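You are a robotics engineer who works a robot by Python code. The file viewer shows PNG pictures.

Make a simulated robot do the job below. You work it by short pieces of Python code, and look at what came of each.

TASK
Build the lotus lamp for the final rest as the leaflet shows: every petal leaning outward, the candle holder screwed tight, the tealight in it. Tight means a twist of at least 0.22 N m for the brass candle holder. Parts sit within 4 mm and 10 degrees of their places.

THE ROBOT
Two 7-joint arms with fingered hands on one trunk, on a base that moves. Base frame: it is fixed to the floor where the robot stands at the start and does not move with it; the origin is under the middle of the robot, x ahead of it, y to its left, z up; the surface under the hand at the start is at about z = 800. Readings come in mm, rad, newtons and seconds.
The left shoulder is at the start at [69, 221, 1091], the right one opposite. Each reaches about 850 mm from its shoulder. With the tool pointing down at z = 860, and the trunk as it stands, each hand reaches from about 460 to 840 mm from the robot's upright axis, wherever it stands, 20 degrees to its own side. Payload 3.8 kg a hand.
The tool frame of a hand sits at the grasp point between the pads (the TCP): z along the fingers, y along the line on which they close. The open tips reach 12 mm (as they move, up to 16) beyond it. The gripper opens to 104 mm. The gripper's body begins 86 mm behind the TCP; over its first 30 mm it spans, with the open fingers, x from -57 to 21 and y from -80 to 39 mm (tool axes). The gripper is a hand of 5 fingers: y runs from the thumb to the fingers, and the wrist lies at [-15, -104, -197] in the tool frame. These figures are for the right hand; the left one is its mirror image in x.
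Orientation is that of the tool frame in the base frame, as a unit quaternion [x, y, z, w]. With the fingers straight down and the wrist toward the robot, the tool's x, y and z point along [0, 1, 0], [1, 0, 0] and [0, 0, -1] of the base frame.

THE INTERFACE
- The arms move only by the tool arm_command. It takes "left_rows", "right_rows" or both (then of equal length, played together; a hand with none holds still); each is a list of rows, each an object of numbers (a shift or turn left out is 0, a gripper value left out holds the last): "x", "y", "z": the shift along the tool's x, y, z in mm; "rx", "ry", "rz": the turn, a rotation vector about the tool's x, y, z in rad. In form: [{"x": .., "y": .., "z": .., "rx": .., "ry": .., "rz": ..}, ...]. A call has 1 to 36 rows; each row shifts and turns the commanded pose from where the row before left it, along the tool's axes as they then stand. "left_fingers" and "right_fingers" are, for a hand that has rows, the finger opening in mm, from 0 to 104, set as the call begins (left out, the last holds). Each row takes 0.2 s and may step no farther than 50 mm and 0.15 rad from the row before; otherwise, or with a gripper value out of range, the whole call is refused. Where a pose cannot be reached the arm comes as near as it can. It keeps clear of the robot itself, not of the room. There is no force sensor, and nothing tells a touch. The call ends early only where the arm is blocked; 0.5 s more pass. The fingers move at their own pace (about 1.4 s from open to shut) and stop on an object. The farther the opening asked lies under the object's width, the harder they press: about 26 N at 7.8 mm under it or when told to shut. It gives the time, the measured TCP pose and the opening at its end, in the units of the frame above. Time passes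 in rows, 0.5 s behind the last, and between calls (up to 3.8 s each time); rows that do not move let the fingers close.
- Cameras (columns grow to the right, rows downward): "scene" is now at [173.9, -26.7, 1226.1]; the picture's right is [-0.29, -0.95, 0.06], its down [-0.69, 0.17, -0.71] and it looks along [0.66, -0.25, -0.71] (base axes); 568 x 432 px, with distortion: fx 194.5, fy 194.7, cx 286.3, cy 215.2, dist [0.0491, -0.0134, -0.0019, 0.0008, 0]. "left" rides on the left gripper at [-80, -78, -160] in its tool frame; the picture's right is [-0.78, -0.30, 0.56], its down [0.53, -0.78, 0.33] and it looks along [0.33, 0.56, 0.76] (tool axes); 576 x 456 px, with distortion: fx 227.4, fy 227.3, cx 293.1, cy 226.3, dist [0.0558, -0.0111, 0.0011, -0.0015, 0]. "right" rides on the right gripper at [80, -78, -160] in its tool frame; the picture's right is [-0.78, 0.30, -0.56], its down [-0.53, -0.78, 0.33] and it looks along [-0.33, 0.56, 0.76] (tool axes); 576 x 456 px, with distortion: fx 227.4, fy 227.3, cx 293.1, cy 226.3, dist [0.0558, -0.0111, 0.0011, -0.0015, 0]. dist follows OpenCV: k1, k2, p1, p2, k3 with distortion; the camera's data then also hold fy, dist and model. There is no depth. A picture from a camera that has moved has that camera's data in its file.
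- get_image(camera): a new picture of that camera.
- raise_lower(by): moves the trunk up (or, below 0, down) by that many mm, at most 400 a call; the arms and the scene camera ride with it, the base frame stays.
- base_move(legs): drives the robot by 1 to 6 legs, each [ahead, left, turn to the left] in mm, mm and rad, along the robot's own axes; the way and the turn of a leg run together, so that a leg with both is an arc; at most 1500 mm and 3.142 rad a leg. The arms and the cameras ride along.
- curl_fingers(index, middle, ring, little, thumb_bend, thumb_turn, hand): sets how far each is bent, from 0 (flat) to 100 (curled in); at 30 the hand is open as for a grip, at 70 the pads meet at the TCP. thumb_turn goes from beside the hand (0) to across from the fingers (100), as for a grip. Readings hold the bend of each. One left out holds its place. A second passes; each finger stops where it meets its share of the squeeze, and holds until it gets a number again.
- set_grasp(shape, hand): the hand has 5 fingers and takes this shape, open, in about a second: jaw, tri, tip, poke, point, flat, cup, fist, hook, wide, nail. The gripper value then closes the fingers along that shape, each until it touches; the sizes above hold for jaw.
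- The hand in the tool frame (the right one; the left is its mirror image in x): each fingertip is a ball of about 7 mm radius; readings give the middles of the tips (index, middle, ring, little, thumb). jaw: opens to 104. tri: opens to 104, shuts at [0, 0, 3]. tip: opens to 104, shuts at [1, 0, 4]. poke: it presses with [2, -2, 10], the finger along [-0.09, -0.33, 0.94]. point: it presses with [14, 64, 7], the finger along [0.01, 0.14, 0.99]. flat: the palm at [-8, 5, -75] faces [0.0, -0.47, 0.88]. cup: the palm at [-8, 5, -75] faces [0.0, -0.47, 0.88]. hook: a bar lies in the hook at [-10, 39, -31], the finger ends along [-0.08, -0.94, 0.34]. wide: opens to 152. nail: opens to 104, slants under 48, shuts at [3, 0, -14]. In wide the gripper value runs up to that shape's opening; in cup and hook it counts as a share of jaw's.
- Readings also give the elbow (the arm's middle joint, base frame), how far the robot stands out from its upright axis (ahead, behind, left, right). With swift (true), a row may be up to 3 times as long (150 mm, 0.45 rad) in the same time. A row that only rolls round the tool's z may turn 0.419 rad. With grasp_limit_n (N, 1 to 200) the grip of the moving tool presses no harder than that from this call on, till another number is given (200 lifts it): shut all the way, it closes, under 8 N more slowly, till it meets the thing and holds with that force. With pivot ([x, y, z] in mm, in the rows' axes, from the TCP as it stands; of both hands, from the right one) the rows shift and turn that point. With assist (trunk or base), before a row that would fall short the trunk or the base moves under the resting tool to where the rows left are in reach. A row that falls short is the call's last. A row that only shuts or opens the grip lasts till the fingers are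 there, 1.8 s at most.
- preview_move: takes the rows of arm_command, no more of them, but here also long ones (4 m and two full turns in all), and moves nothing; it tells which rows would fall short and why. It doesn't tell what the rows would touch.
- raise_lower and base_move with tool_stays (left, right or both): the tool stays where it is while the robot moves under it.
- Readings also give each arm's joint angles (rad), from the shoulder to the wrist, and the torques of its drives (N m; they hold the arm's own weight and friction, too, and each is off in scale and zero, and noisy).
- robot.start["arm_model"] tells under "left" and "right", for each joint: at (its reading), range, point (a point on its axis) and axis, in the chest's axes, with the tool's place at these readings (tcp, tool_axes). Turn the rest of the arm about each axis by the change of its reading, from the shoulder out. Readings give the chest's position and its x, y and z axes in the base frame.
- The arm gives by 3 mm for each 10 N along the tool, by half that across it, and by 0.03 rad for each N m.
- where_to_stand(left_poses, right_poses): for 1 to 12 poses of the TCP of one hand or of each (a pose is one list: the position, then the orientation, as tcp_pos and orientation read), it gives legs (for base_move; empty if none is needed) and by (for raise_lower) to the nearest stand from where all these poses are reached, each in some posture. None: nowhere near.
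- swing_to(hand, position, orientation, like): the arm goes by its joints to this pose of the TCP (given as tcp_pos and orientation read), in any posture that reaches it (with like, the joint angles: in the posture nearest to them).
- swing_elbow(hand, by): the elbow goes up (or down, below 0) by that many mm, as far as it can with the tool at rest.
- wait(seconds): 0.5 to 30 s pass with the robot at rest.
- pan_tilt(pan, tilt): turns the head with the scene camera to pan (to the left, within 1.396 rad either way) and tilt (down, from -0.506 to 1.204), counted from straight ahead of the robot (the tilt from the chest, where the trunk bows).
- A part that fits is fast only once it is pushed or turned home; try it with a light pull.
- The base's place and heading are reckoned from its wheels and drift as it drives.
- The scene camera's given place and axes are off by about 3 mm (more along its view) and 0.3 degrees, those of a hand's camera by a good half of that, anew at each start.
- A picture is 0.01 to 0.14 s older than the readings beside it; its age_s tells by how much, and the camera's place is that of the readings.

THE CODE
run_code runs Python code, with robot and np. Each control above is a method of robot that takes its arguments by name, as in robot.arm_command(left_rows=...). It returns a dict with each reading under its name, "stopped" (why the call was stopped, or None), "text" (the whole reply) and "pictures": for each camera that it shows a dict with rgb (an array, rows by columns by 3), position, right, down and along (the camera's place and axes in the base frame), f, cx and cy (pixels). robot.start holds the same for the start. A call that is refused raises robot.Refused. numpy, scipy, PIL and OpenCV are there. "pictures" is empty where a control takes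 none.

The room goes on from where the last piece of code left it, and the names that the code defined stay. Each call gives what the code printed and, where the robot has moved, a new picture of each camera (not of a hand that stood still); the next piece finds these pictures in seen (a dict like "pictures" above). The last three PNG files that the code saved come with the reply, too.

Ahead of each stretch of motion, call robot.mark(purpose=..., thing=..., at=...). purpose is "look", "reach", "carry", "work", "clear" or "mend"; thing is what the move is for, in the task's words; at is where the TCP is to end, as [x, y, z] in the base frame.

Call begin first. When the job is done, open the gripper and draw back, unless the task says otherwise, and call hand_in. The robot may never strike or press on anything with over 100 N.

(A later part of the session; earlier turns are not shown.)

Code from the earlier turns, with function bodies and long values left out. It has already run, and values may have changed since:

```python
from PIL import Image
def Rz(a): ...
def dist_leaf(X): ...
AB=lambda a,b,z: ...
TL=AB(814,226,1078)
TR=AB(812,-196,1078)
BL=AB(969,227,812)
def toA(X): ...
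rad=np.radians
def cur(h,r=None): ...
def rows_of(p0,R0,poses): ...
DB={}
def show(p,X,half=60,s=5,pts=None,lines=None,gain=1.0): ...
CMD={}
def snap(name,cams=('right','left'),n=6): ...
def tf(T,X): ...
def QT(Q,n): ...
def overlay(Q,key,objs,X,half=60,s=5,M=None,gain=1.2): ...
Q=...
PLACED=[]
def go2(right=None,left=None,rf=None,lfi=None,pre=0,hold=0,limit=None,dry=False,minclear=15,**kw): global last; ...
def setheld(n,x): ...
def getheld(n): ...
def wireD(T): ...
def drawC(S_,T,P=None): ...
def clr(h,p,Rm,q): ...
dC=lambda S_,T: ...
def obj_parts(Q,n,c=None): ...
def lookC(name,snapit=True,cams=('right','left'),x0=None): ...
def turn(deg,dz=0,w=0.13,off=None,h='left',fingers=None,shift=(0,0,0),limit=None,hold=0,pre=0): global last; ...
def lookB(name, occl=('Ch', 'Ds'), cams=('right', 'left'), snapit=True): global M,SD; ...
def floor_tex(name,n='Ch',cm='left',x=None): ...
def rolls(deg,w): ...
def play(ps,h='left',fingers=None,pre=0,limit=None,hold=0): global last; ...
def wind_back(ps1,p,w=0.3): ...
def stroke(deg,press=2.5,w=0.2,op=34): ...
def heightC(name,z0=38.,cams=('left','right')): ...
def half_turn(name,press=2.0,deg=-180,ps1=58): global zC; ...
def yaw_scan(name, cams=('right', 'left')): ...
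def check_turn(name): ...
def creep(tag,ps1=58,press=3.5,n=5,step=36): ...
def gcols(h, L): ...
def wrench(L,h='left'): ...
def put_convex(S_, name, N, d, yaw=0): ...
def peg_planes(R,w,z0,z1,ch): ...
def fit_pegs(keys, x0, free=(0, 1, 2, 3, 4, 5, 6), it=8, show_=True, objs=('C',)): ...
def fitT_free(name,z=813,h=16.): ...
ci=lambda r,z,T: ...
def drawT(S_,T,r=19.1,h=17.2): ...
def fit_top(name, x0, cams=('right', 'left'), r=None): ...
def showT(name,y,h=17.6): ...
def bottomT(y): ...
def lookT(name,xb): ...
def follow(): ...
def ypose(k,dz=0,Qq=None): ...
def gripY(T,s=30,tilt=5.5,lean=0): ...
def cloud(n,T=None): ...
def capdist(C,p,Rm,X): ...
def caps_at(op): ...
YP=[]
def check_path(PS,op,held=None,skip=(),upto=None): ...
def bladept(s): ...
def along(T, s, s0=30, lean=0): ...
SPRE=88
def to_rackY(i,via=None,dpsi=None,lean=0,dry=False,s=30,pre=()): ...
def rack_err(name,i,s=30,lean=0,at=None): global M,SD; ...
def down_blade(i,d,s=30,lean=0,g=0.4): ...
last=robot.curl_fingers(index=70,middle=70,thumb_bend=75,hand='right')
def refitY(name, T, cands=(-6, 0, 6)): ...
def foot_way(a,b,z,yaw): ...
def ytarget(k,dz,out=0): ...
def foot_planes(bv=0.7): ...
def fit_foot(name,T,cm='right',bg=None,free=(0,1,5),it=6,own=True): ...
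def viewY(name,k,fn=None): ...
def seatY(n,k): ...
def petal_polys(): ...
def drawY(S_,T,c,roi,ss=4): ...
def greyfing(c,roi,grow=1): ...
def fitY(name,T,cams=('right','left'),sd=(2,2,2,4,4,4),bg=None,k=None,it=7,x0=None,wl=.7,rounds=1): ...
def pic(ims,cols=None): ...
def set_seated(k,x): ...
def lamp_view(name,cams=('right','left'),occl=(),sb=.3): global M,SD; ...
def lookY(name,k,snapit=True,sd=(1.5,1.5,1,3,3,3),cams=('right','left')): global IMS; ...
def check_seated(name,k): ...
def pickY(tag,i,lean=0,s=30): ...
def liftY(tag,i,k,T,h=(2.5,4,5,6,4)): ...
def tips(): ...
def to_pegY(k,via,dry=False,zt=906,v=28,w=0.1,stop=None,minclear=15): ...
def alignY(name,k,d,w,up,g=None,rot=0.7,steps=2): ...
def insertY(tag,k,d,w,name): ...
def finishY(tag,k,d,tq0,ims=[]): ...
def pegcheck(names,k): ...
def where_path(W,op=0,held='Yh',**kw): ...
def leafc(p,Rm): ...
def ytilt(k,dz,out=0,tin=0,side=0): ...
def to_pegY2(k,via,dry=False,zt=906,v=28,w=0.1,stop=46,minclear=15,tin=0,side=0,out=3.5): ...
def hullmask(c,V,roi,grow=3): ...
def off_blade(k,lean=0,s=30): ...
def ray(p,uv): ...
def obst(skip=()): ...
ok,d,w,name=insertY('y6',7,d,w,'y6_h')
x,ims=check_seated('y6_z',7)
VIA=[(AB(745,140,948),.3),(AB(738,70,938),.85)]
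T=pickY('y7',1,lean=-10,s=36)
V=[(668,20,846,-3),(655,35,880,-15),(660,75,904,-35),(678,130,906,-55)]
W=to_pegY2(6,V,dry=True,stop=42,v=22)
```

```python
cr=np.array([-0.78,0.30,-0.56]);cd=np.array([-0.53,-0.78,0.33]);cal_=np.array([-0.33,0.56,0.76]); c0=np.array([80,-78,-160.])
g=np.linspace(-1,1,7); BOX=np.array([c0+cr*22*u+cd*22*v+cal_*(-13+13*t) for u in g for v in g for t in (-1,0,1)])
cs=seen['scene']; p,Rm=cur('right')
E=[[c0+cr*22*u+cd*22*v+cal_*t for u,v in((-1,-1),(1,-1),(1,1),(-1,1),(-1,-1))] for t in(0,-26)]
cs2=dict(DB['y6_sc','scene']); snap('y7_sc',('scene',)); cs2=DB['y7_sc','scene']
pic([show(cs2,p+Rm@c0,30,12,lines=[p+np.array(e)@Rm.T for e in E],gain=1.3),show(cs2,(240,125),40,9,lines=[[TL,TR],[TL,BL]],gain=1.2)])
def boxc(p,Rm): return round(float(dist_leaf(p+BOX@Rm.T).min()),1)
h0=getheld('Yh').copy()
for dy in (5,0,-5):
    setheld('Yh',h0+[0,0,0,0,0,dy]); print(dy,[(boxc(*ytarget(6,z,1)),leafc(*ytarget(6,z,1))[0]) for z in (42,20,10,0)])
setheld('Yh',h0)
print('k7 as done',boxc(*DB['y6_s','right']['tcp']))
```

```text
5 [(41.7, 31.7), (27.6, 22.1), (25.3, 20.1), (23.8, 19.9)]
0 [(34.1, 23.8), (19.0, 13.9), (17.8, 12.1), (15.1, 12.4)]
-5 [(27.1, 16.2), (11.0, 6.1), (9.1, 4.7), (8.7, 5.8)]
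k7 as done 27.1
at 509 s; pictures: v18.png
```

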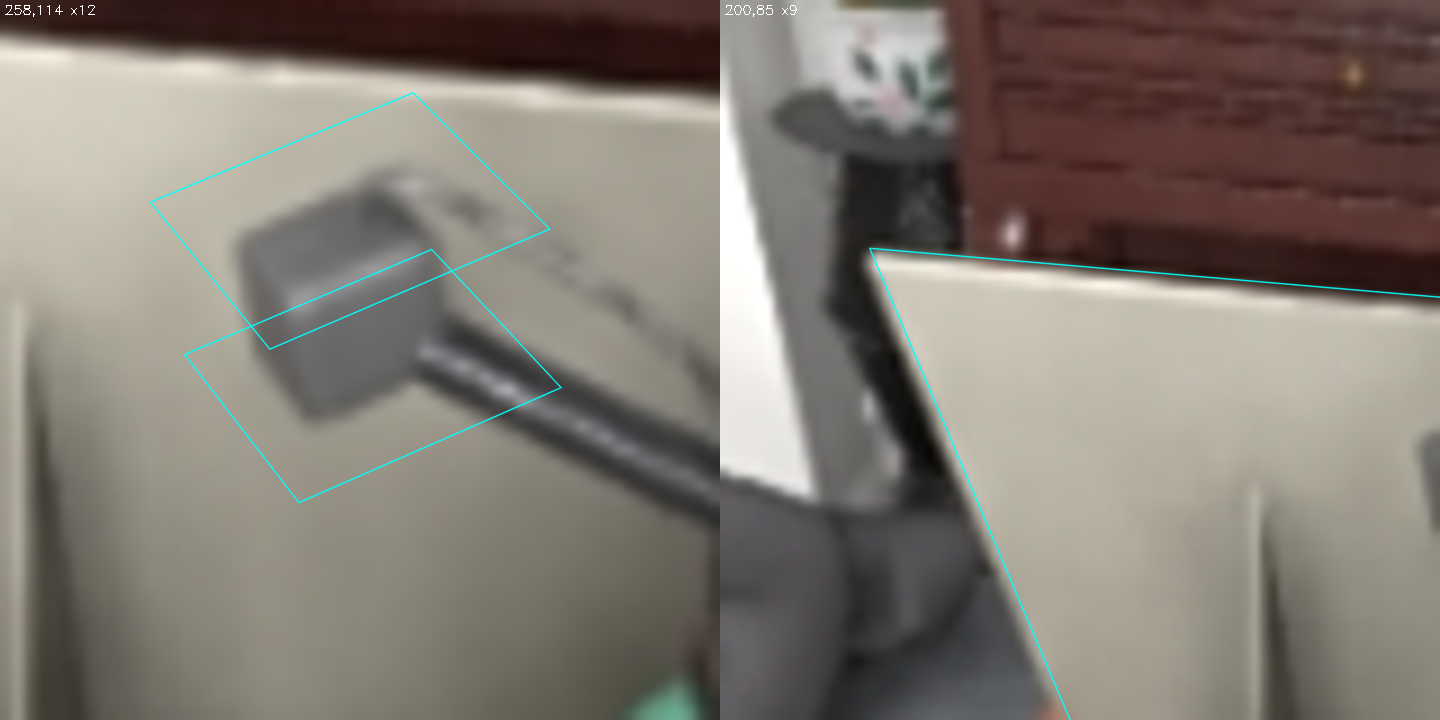

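```python
to_pegY2(6,V,stop=42,v=22)
d,w=lookY('y7_g',6,sd=(2,2,.5,4,4,5)); pic(IMS); print([boxc(*P) for P in [ytarget(6,20,1),ytarget(6,0)]], last['right_joint angles'])
```

```text
rows 15 clear leaflet/other hand (23, 274) 
   hand, petal to things (np.float64(16.3), np.float64(12.0))
rows 15 clear leaflet/other hand (23, 274) 
t 512.5 | right A[706.0, 134.7, 928.4] op 0.1 q [2.04, 0.57, -1.7, 1.78, 1.65, -1.7, 2.87]
   err right [ 0.3  0.1 -0.6]
   tips [[8.6, 4.1, 4.7], [-9.1, 5.3, 3.2], [-1.4, -8.1, 1.0]]
y7_g fit 0.24 3.8 lamp [673.7, 200.94, 6.75] in hand [-10.42 -13.75  47.06  -0.87   1.46  -6.12] 
   socket-peg (rad,tan,up) [ 3.32  0.42 42.37] deg [-0.37  0.4  -0.79]
[19.6, 16.6] [2.039, 0.574, -1.702, 1.784, 1.649, -1.7, 2.869]
at 513 s; pictures: scene, right, v19.png
```

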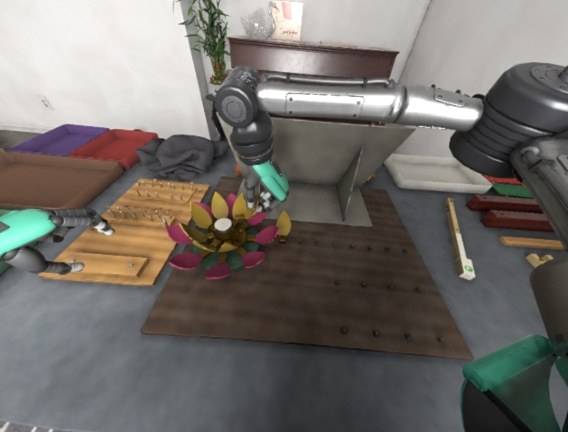

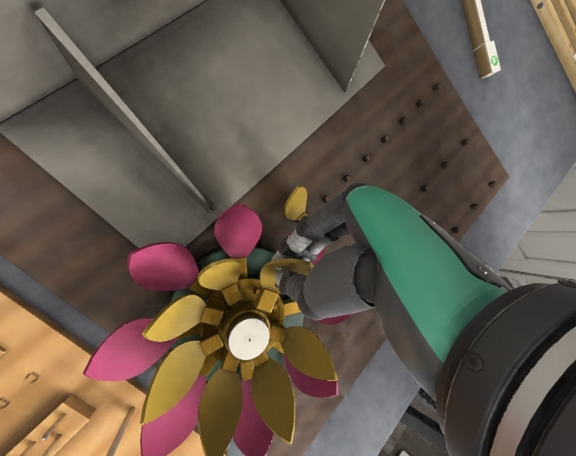

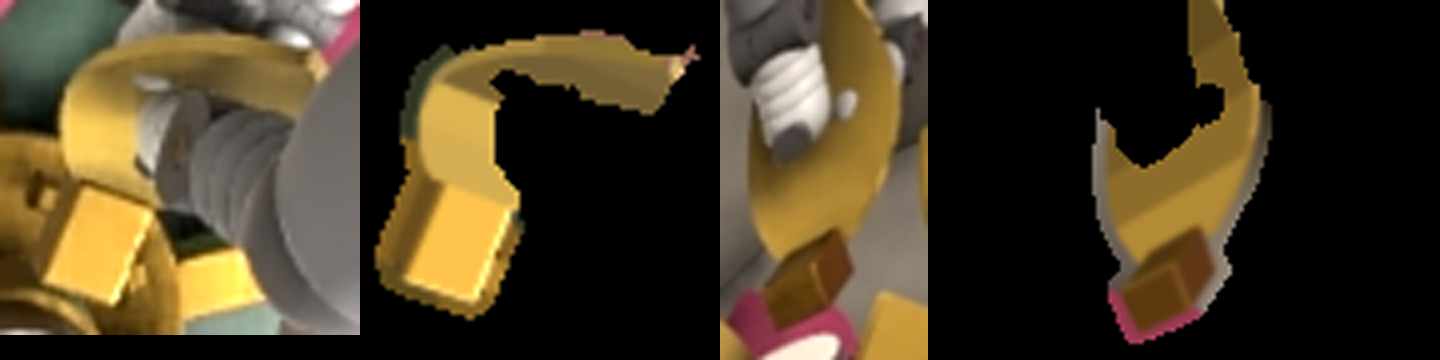

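```python
alignY('y7_g',6,d,w,12.5,rot=0,steps=5); d,w=lookY('y7_h',6); print(tips(),boxc(*cur('right')),boxc(*ytarget(6,0)),last['right_joint angles'],last['stopped'])
ok,d,w,name=insertY('y7',6,d,w,'y7_h'); print(ok,tips())
```

```text
y7_h fit 0.26 3.7 lamp [673.69, 200.95, 6.76] in hand [-10.54 -13.95  46.79  -0.68   1.24  -5.26] 
   socket-peg (rad,tan,up) [ 1.67  0.33 14.32] deg [-0.84  0.72 -1.4 ]
[[8.6, 4.1, 4.7], [-9.1, 5.3, 3.2], [-1.4, -8.1, 1.0]] 16.1 18.8 [1.991, 0.574, -1.726, 1.796, 1.602, -1.658, 2.887] None
t 515.1 | right A[706.9, 136.6, 889.4] op 0.1 q [1.96, 0.56, -1.74, 1.78, 1.57, -1.63, 2.88]
   force [ 1.4  1.8 -1.8]
y7_i fit 0.25 3.7 lamp [673.67, 200.97, 6.74] in hand [-1.178e+01 -1.407e+01  4.641e+01 -3.500e-01  2.000e-02 -5.840e+00] 
   socket-peg (rad,tan,up) [0.79 0.32 3.54] deg [-1.64  1.02 -0.3 ]
t 516.0 | right A[706.4, 135.8, 886.2] op 0.1 q [1.95, 0.57, -1.75, 1.79, 1.57, -1.62, 2.89]
   force [-1.2  0.3 -2.9]
y7_s fit 0.24 4.0 lamp [673.7, 200.95, 6.81] in hand [-12.22 -16.14  47.23   3.19   0.62  -5.6 ] 
   socket-peg (rad,tan,up) [-0.57 -0.23 -0.07] deg [-0.7   4.64 -0.36]
True [[8.6, 4.1, 4.7], [-9.1, 5.3, 3.2], [-1.4, -8.1, 1.0]]
at 516 s; pictures: scene, right, v0.png
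```

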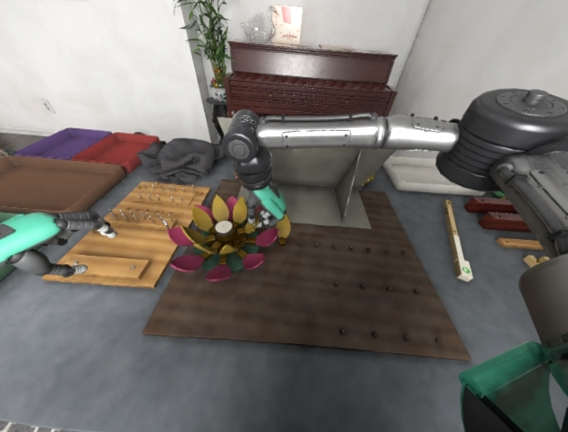

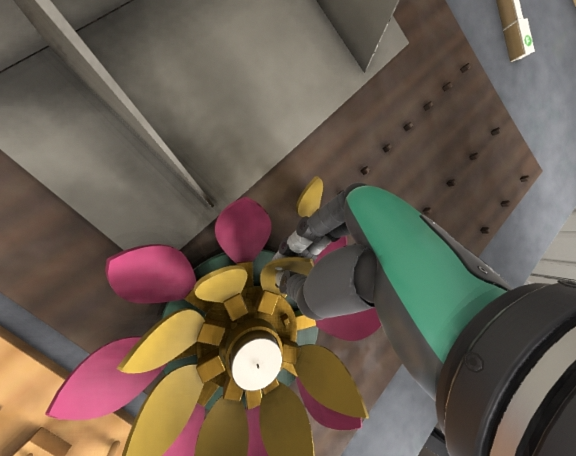

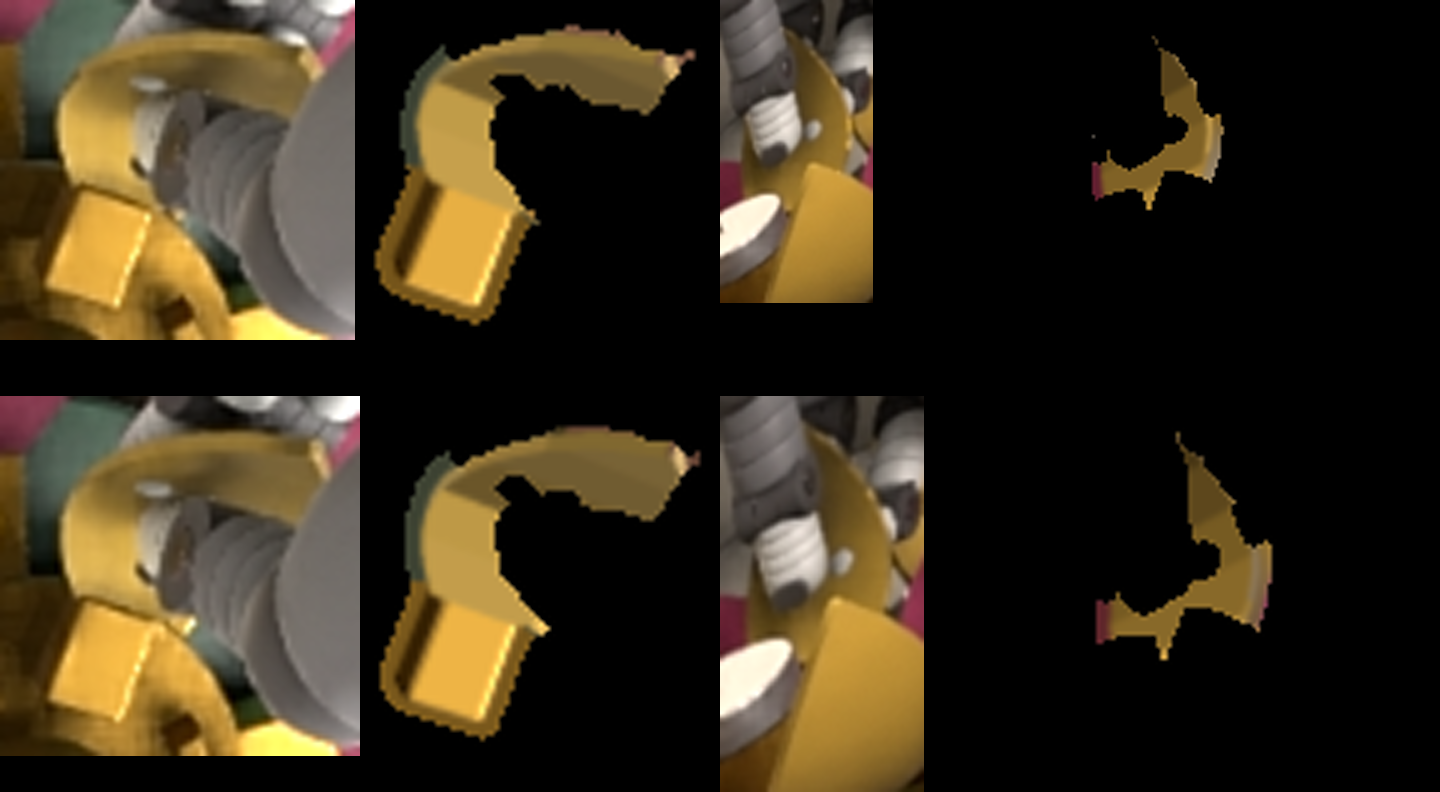

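```python
off_blade(6,lean=-10,s=36); x,ims=check_seated('y7_z',6); pic(ims)
from scipy.spatial import cKDTree
T0=QT(Q,'Y0'); loc=cloud('Yx',(np.zeros(3),np.eye(3))); tr=cKDTree(obst(('Y0',)))
for dz in (0,5,10,14,18,22,30):
    print(dz,[round(tr.query(tf((T0[0]+AB(da,db,0)-AB(0,0,0)+[0,0,dz],T0[1]),loc))[0].min(),1) for da,db in ((0,0),(0,-5),(0,-15),(0,-30),(-15,-30),(-30,-40))])
VIA=[(AB(715,108,950),.3),(AB(735,75,935),.9)]
to_rackY(0,via=VIA,dry=True)
```

```text
t 517.5 | right A[706.0, 135.8, 883.2] op 20.5 q [1.95, 0.57, -1.75, 1.79, 1.57, -1.62, 2.89]
rows 5 clear leaflet/other hand (17, 253) 
t 519.0 | right A[711.4, 123.5, 938.6] op 20.6 q [2.13, 0.48, -1.8, 1.79, 1.58, -1.8, 2.83]
   err right [ 3.1 -0.6 -0.3]
   seated 6 [ 0.29  0.37  1.3  -0.09  0.52  0.44] fit 0.28 3.5 lamp [673.73, 200.96, 6.77]
0 [np.float64(24.1), np.float64(26.6), np.float64(32.5), np.float64(42.6), np.float64(35.3), np.float64(38.9)]
5 [np.float64(21.7), np.float64(24.3), np.float64(30.3), np.float64(40.8), np.float64(33.3), np.float64(36.9)]
10 [np.float64(19.5), np.float64(22.1), np.float64(28.4), np.float64(39.0), np.float64(31.3), np.float64(34.9)]
14 [np.float64(17.9), np.float64(20.7), np.float64(27.0), np.float64(37.7), np.float64(30.0), np.float64(33.6)]
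18 [np.float64(16.3), np.float64(19.2), np.float64(25.6), np.float64(36.6), np.float64(28.9), np.float64(32.4)]
22 [np.float64(15.0), np.float64(17.8), np.float64(24.5), np.float64(35.8), np.float64(27.8), np.float64(31.5)]
30 [np.float64(12.9), np.float64(15.8), np.float64(22.9), np.float64(34.3), np.float64(26.2), np.float64(29.8)]
rows 11 clear leaflet/other hand (49, 261) 
   hand to things 15.2
at 519 s; pictures: scene, right, v1.png
```

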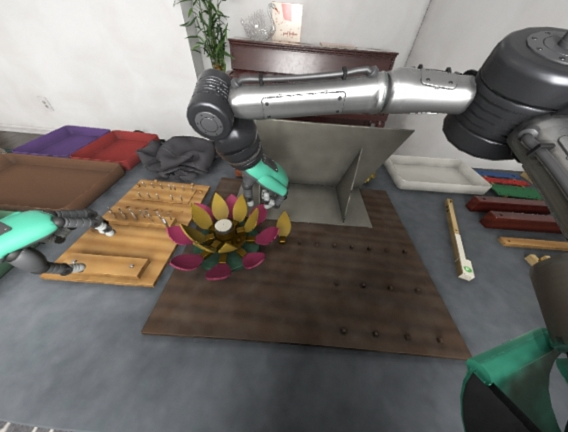

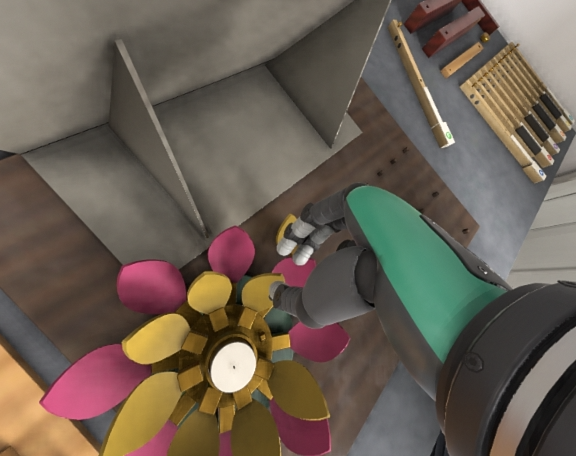

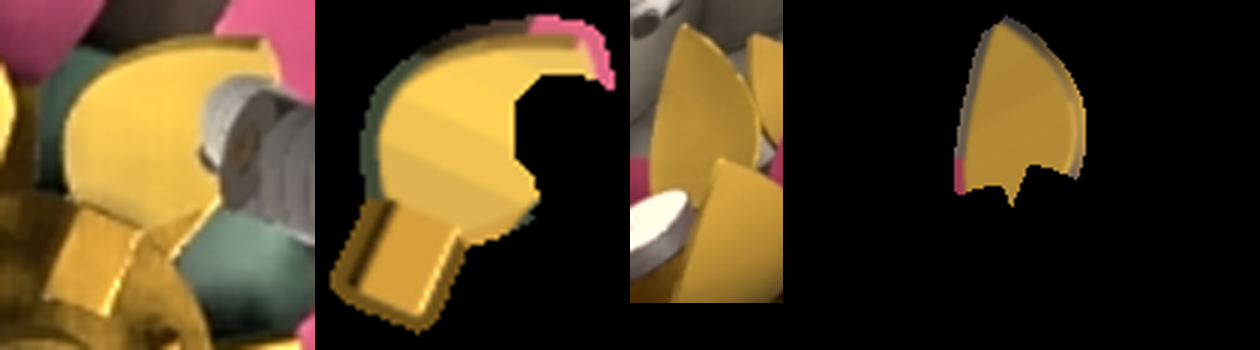

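```python
to_rackY(0,via=VIA,s=34)
T=pickY('y8',0,s=34)
try: liftY('y8',0,5,T,h=(2.5,4,5,5,2))
except RuntimeError as e: print(e)
V=[(685,35,836,3),(650,5,846,50),(632,5,865,110),(628,40,900,165),(640,100,906,220)]
W=to_pegY2(5,V,dry=True,stop=44,w=.11); where_path(W,v=28,w=.11)
```

```text
rows 11 clear leaflet/other hand (50, 261) 
   hand to things 15.1
rows 11 clear leaflet/other hand (50, 261) 
t 521.5 | right A[748.2, 65.6, 902.3] op 22.4 q [2.09, 0.83, -1.86, 1.94, 1.33, -1.39, 1.47]
   err right [-0.4 -0.6 -1. ]
y8_a fit 0.25 target in tool [-1.02  0.12 -1.91] turn [-0.5 -0.3  0.5]
rows 5 clear leaflet/other hand (42, 272) 
t 522.8 | right A[732.7, 63.8, 849.0] op 22.4 q [1.98, 0.81, -1.87, 1.83, 1.46, -1.34, 1.38]
   err right [-0.7 -1.8 -3.5]
y8_b fit 0.26 target in tool [ 0.68 -0.53 -2.62] turn [-0.3 -0.   0.8]
t 524.1 | right A[732.9, 63.8, 849.5] op 1.2 q [1.98, 0.81, -1.87, 1.83, 1.45, -1.34, 1.38]
   tips [9.3, 6.9, 3.9] [-9.1, 7.7, 2.3] [0.2, -8.1, 3.1]
t 525.6 | right A[731.8, 64.7, 869.2] op 0.3 q [2.0, 0.81, -1.85, 1.83, 1.48, -1.37, 1.37]
   tips [7.8, 5.0, 3.5] [-11.7, 7.3, 2.6] [-3.0, -6.9, 1.9]
   in hand [-2.19, -11.49, 45.21, -2.66, 0.68, -7.88] fit 0.18 77
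   in hand [ -2.19 -11.22  45.43  -2.96   1.49  -7.64] fit 4.3 over rack [ 2.4 -1.1 18.3  4.4 -3.2  6.3]
rows 42 clear leaflet/other hand (46, 255) 
   hand, petal to things (np.float64(9.4), np.float64(12.1))
[726.0, 54.0, 871.0, -1.0, 25.3, 19.0]
[714.0, 39.0, 871.0, -3.0, 30.8, 25.2]
[708.0, 37.0, 873.0, 4.0, 28.6, 23.7]
[701.0, 36.0, 874.0, 10.0, 26.3, 22.7]
[695.0, 35.0, 875.0, 16.0, 23.6, 22.6]
[689.0, 34.0, 877.0, 23.0, 19.4, 24.6]
[682.0, 33.0, 878.0, 29.0, 15.0, 28.6]
[676.0, 31.0, 879.0, 35.0, 10.9, 33.7]
[670.0, 30.0, 881.0, 42.0, 9.4, 39.2]
[664.0, 31.0, 883.0, 48.0, 11.1, 44.2]
[659.0, 31.0, 885.0, 54.0, 10.7, 47.6]
[654.0, 31.0, 887.0, 61.0, 10.4, 49.2]
[649.0, 32.0, 889.0, 67.0, 14.5, 49.5]
[643.0, 32.0, 891.0, 73.0, 21.3, 50.3]
[638.0, 32.0, 893.0, 79.0, 28.6, 51.1]
[633.0, 33.0, 895.0, 86.0, 34.3, 52.2]
[628.0, 33.0, 897.0, 92.0, 36.8, 53.7]
[623.0, 34.0, 899.0, 98.0, 33.4, 55.4]
[619.0, 34.0, 901.0, 105.0, 31.6, 57.1]
[616.0, 36.0, 905.0, 111.0, 32.5, 58.1]
[613.0, 37.0, 909.0, 117.0, 35.4, 59.3]
[611.0, 39.0, 913.0, 124.0, 39.8, 60.8]
[608.0, 40.0, 917.0, 130.0, 43.8, 60.8]
[606.0, 42.0, 921.0, 136.0, 47.6, 59.5]
[603.0, 43.0, 925.0, 142.0, 51.0, 58.6]
[601.0, 44.0, 929.0, 149.0, 54.2, 57.7]
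[598.0, 46.0, 933.0, 155.0, 57.9, 56.9]
[599.0, 49.0, 935.0, 161.0, 57.7, 53.4]
[601.0, 52.0, 936.0, 168.0, 56.2, 48.9]
[603.0, 56.0, 937.0, 174.0, 54.9, 45.3]
[606.0, 60.0, 937.0, -180.0, 54.0, 43.4]
[608.0, 63.0, 938.0, -173.0, 53.2, 41.2]
[610.0, 67.0, 939.0, -167.0, 52.5, 39.4]
[612.0, 71.0, 939.0, -161.0, 52.1, 38.5]
[615.0, 74.0, 940.0, -155.0, 51.9, 38.2]
[617.0, 79.0, 941.0, -148.0, 51.7, 38.9]
[624.0, 89.0, 941.0, -142.0, 51.2, 37.7]
[631.0, 101.0, 941.0, -136.0, 53.1, 30.5]
[638.0, 113.0, 941.0, -129.0, 49.7, 30.8]
[645.0, 125.0, 941.0, -123.0, 44.8, 26.1]
[650.0, 133.0, 935.0, -118.0, 37.7, 15.3]
[650.0, 134.0, 927.0, -118.0, 33.6, 12.1]
at 526 s; pictures: scene, right, v2.png
```

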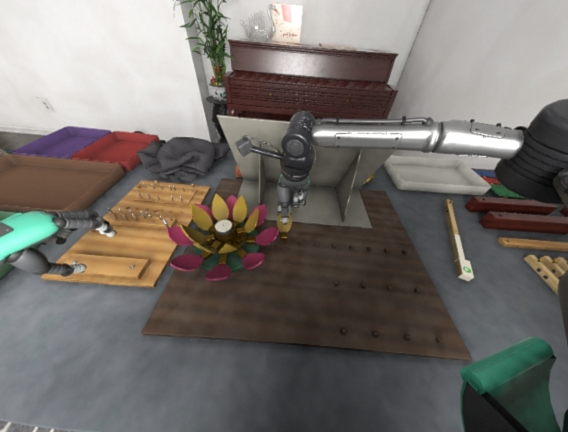

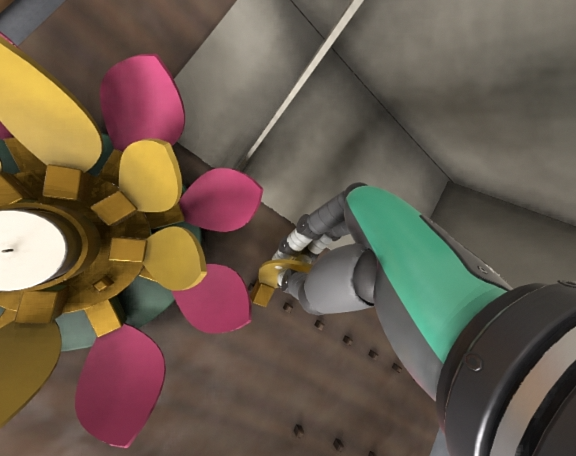

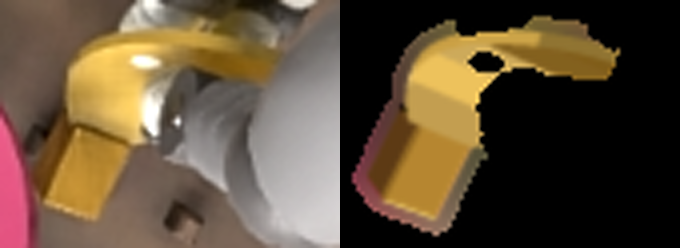

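```python
V=[(686,28,836,6),(652,-6,847,52),(632,-2,866,110),(628,40,900,165),(640,100,906,220)]
to_pegY2(5,V,stop=44,w=.13)
d,w=lookY('y8_g',5,sd=(2,2,.5,4,4,5)); pic(IMS); print(last['right_joint angles'])
```

```text
rows 36 clear leaflet/other hand (45, 255) 
   hand, petal to things (np.float64(14.8), np.float64(12.1))
rows 36 clear leaflet/other hand (45, 255) 
t 533.5 | right A[649.3, 132.5, 927.3] op 0.2 q [1.94, 0.59, -1.59, 1.84, 1.87, -1.71, -2.63]
   err right [-0.9 -1.1 -0.1]
   tips [[7.5, 6.4, 4.3], [-8.6, 7.4, 2.8], [-1.0, -5.9, 2.1]]
y8_g fit 0.27 2.8 lamp [673.74, 201.01, 6.72] in hand [ -1.58 -10.67  47.24  -3.82   1.75  -5.09] 
   socket-peg (rad,tan,up) [ 3.89  0.57 41.76] deg [-0.97 -0.71 -1.81]
[1.943, 0.586, -1.592, 1.843, 1.868, -1.709, -2.634]
at 534 s; pictures: scene, right, v3.png
```

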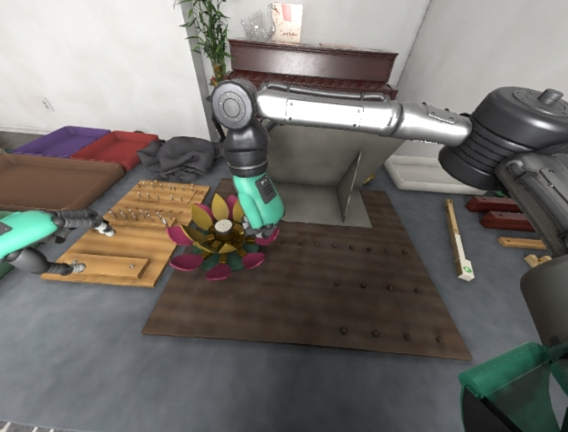

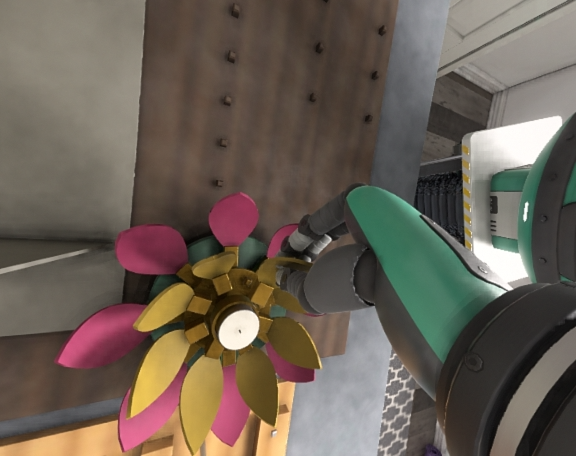

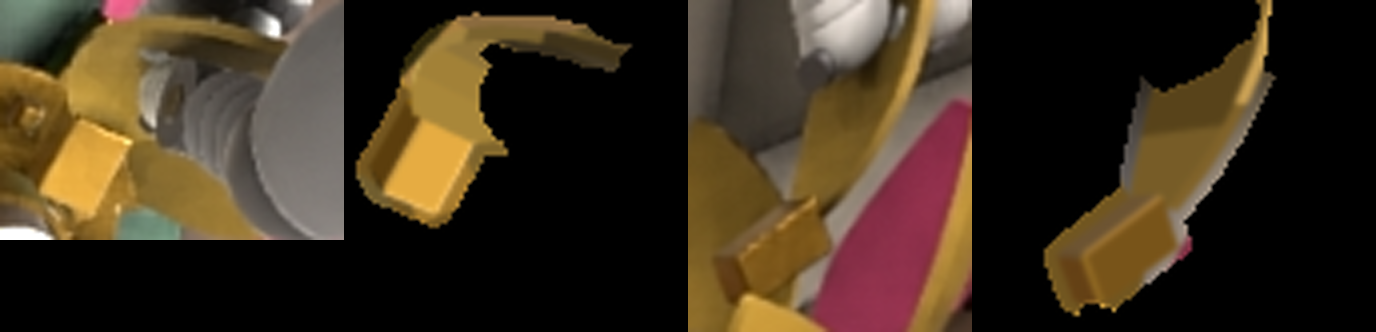

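```python
alignY('y8_g',5,d,w,12.5,rot=0.6,steps=5); d,w=lookY('y8_h',5); print(tips(),last['right_joint angles'],last['stopped'])
ok,d,w,name=insertY('y8',5,d,w,'y8_h'); print(ok,tips())
```

```text
y8_h fit 0.26 2.7 lamp [673.73, 201.02, 6.67] in hand [ -1.93 -10.5   47.36  -3.97   0.69  -3.69] 
   socket-peg (rad,tan,up) [ 0.71 -0.52 11.23] deg [-2.34 -0.22 -1.64]
[[7.5, 6.4, 4.3], [-8.6, 7.4, 2.8], [-1.0, -5.9, 2.1]] [1.888, 0.586, -1.618, 1.855, 1.799, -1.658, -2.649] None
t 536.0 | right A[651.5, 134.1, 889.1] op 0.2 q [1.88, 0.59, -1.62, 1.86, 1.79, -1.65, -2.66]
   force [ 0.3 -1.3  0.2]
y8_i fit 0.27 2.5 lamp [673.73, 201.06, 6.7] in hand [ -2.23 -10.58  47.24  -3.97   0.12  -3.47] 
   socket-peg (rad,tan,up) [0.79 0.34 4.55] deg [-2.91 -0.19 -1.61]
t 537.1 | right A[652.4, 134.0, 886.3] op 0.0 q [1.87, 0.59, -1.63, 1.86, 1.78, -1.64, -2.66]
   force [ 0.9 -0.5 -2.1]
y8_s fit 0.27 2.4 lamp [673.73, 201.06, 6.72] in hand [ -2.31 -11.68  47.29  -2.42   0.23  -4.28] 
   socket-peg (rad,tan,up) [0.21 0.03 1.04] deg [-2.4   1.39 -0.95]
True [[7.6, 6.4, 4.3], [-8.6, 7.4, 2.8], [-0.4, -5.9, 2.0]]
at 537 s; pictures: scene, right, v4.png
```

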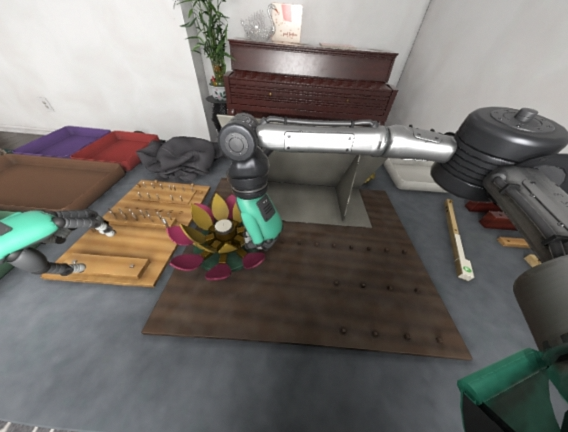

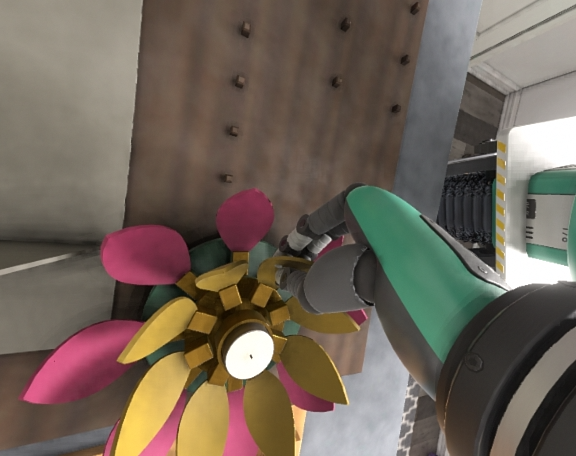

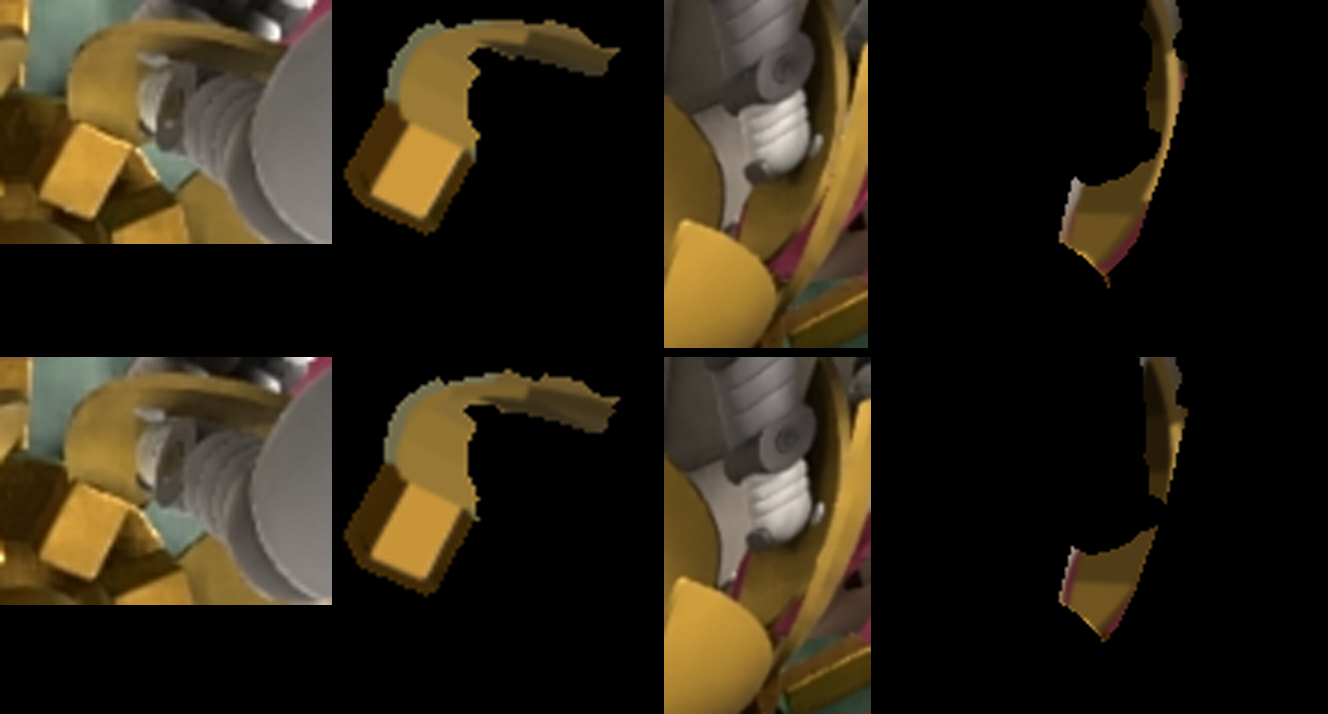

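```python
off_blade(5,s=34); x,ims=check_seated('y8_z',5); pic(ims)
for k in range(8): print(k,[round(Q[f'Ys{k}.'+a],1) for a in('dx','dy','dz','rx','ry','rz')])
p=DB['y8_z','left']; Image.fromarray(np.clip(p['avg']*1.15,0,255).astype(np.uint8)).resize((1152,912),Image.BICUBIC).save('left_final.png')
```

```text
t 537.8 | right A[650.5, 134.9, 885.9] op 2.9 q [1.87, 0.59, -1.63, 1.86, 1.78, -1.64, -2.65]
rows 5 clear leaflet/other hand (46, 242) 
t 539.6 | right A[642.6, 122.1, 938.3] op 22.3 q [2.04, 0.41, -1.7, 1.69, 1.98, -1.91, -2.72]
   err right [-1.8 -0.  -0.7]
   seated 5 [ 0.31 -0.14  1.14 -0.74  0.45  1.59] fit 0.24 2.4 lamp [673.76, 201.03, 6.72]
0 [0.0, 0.9, -1.3, 0.9, 0.5, 0.8]
1 [0.0, 0.5, -0.4, -0.3, 0.6, -0.9]
2 [0.2, 0.6, 0.3, -0.3, 0.2, 2.8]
3 [0.0, 0.5, -0.7, -0.3, 0.8, -1.1]
4 [-0.1, 0.5, 0.8, 0.2, 0.5, -2.1]
5 [0.3, -0.1, 1.1, -0.7, 0.4, 1.6]
6 [0.3, 0.4, 1.3, -0.1, 0.5, 0.4]
7 [0.8, 0.3, 0.3, 0.0, 0.0, 1.3]
at 540 s; pictures: scene, right, v5.png, left_final.png
```

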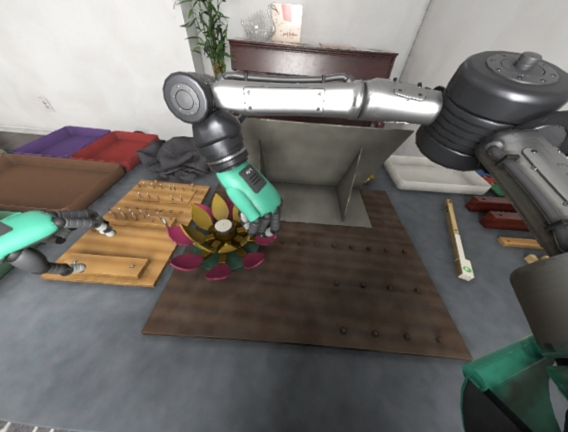

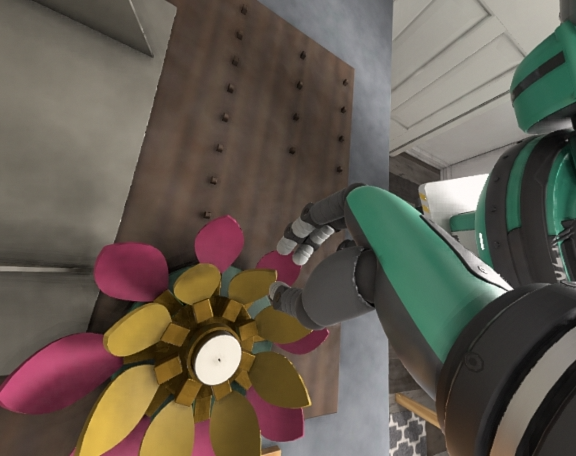

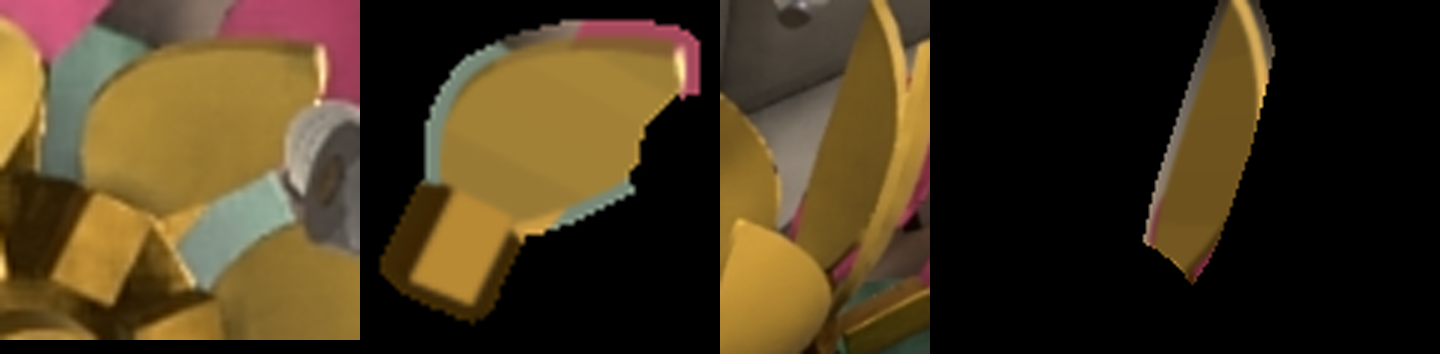

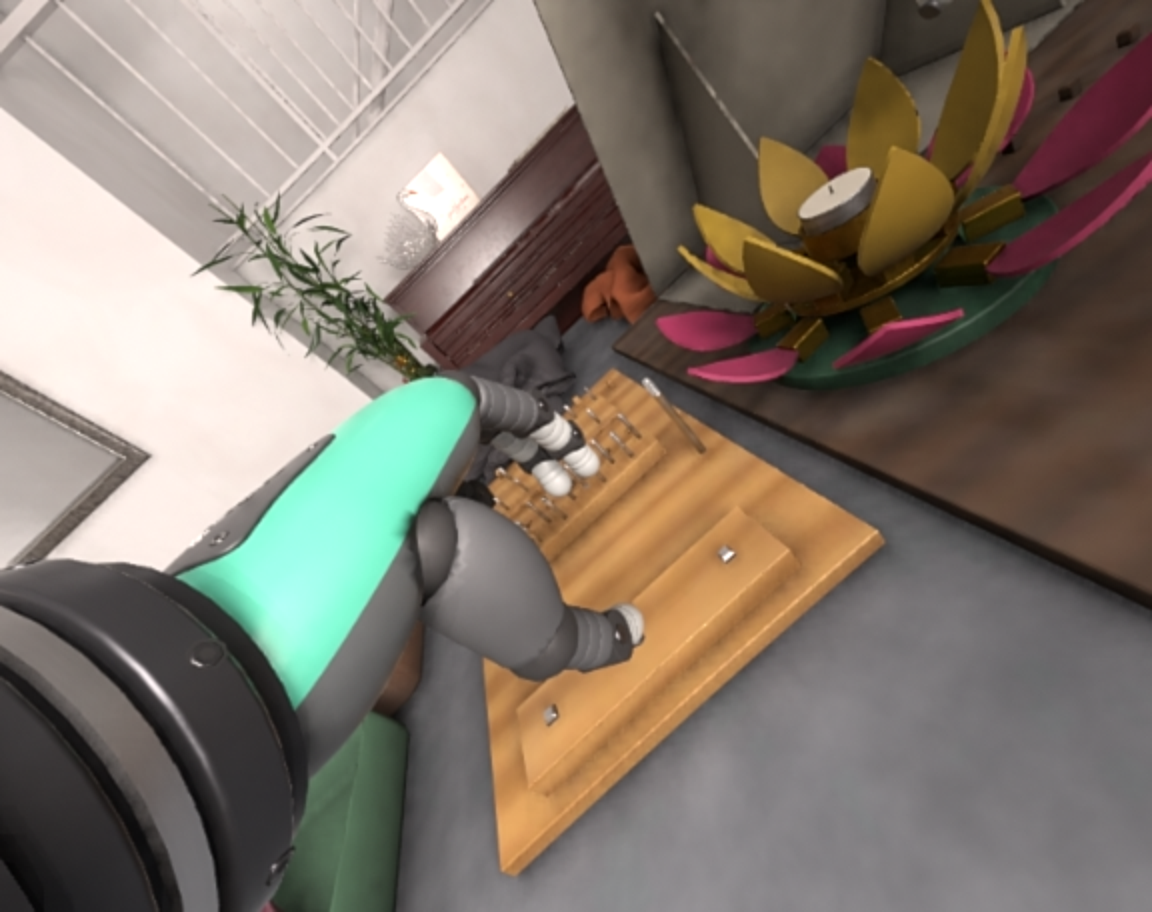

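```python
p0,R0=CMD['right']; pl,Rl=cur('left'); CMD['left']=CMD.get('left',(pl,Rl)); pl,Rl=CMD['left']
WR=[(AB(632,95,975),Rz(rad(-12))@R0),(AB(590,0,1000),Rz(rad(-60))@R0),(AB(560,-90,1000),Rz(rad(-100))@R0)]
WL=[(pl+AB(-25,25,60)-AB(0,0,0),Rl)]
PS=go2(WR,WL,dry=True,v=35,w=0.13); print(check_path({'right':PS['right']},104), toA(pl), toA(Rl[:,1]).round(2), toA(Rl[:,2]).round(2))
```

```text
rows 15 clear leaflet/other hand (59, 252) 
(np.float64(49.9), 1000000000.0) [581.46074 419.73332 893.6    ] [ 0.87 -0.27  0.42] [ 0.4  -0.12 -0.91]
at 540 s; pictures: scene
```

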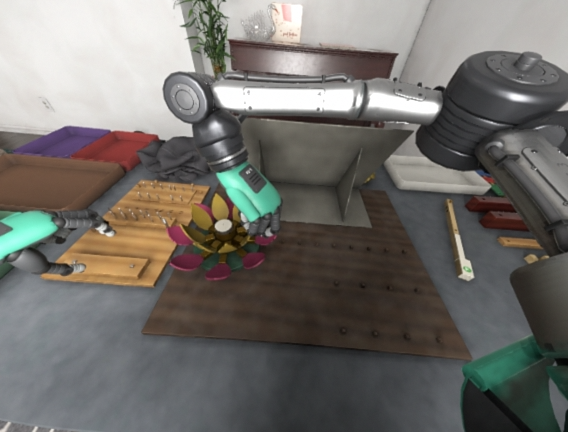

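```python
X=QT(Q,'B')[0]+[0,0,50]
def full(key,objs,c0,half,s,gain): return overlay(Q,key,objs,c0,half,s,gain=gain)
pic([full(('y8_z','right'),PLACED+YP+['T','B'],(170,340),170,4,1.3)]); pic([full(('y8_z','left'),PLACED+YP+['T','B'],(450,110),130,5,1.4)])
```

```text
at 540 s; pictures: v6.png, v7.png
```

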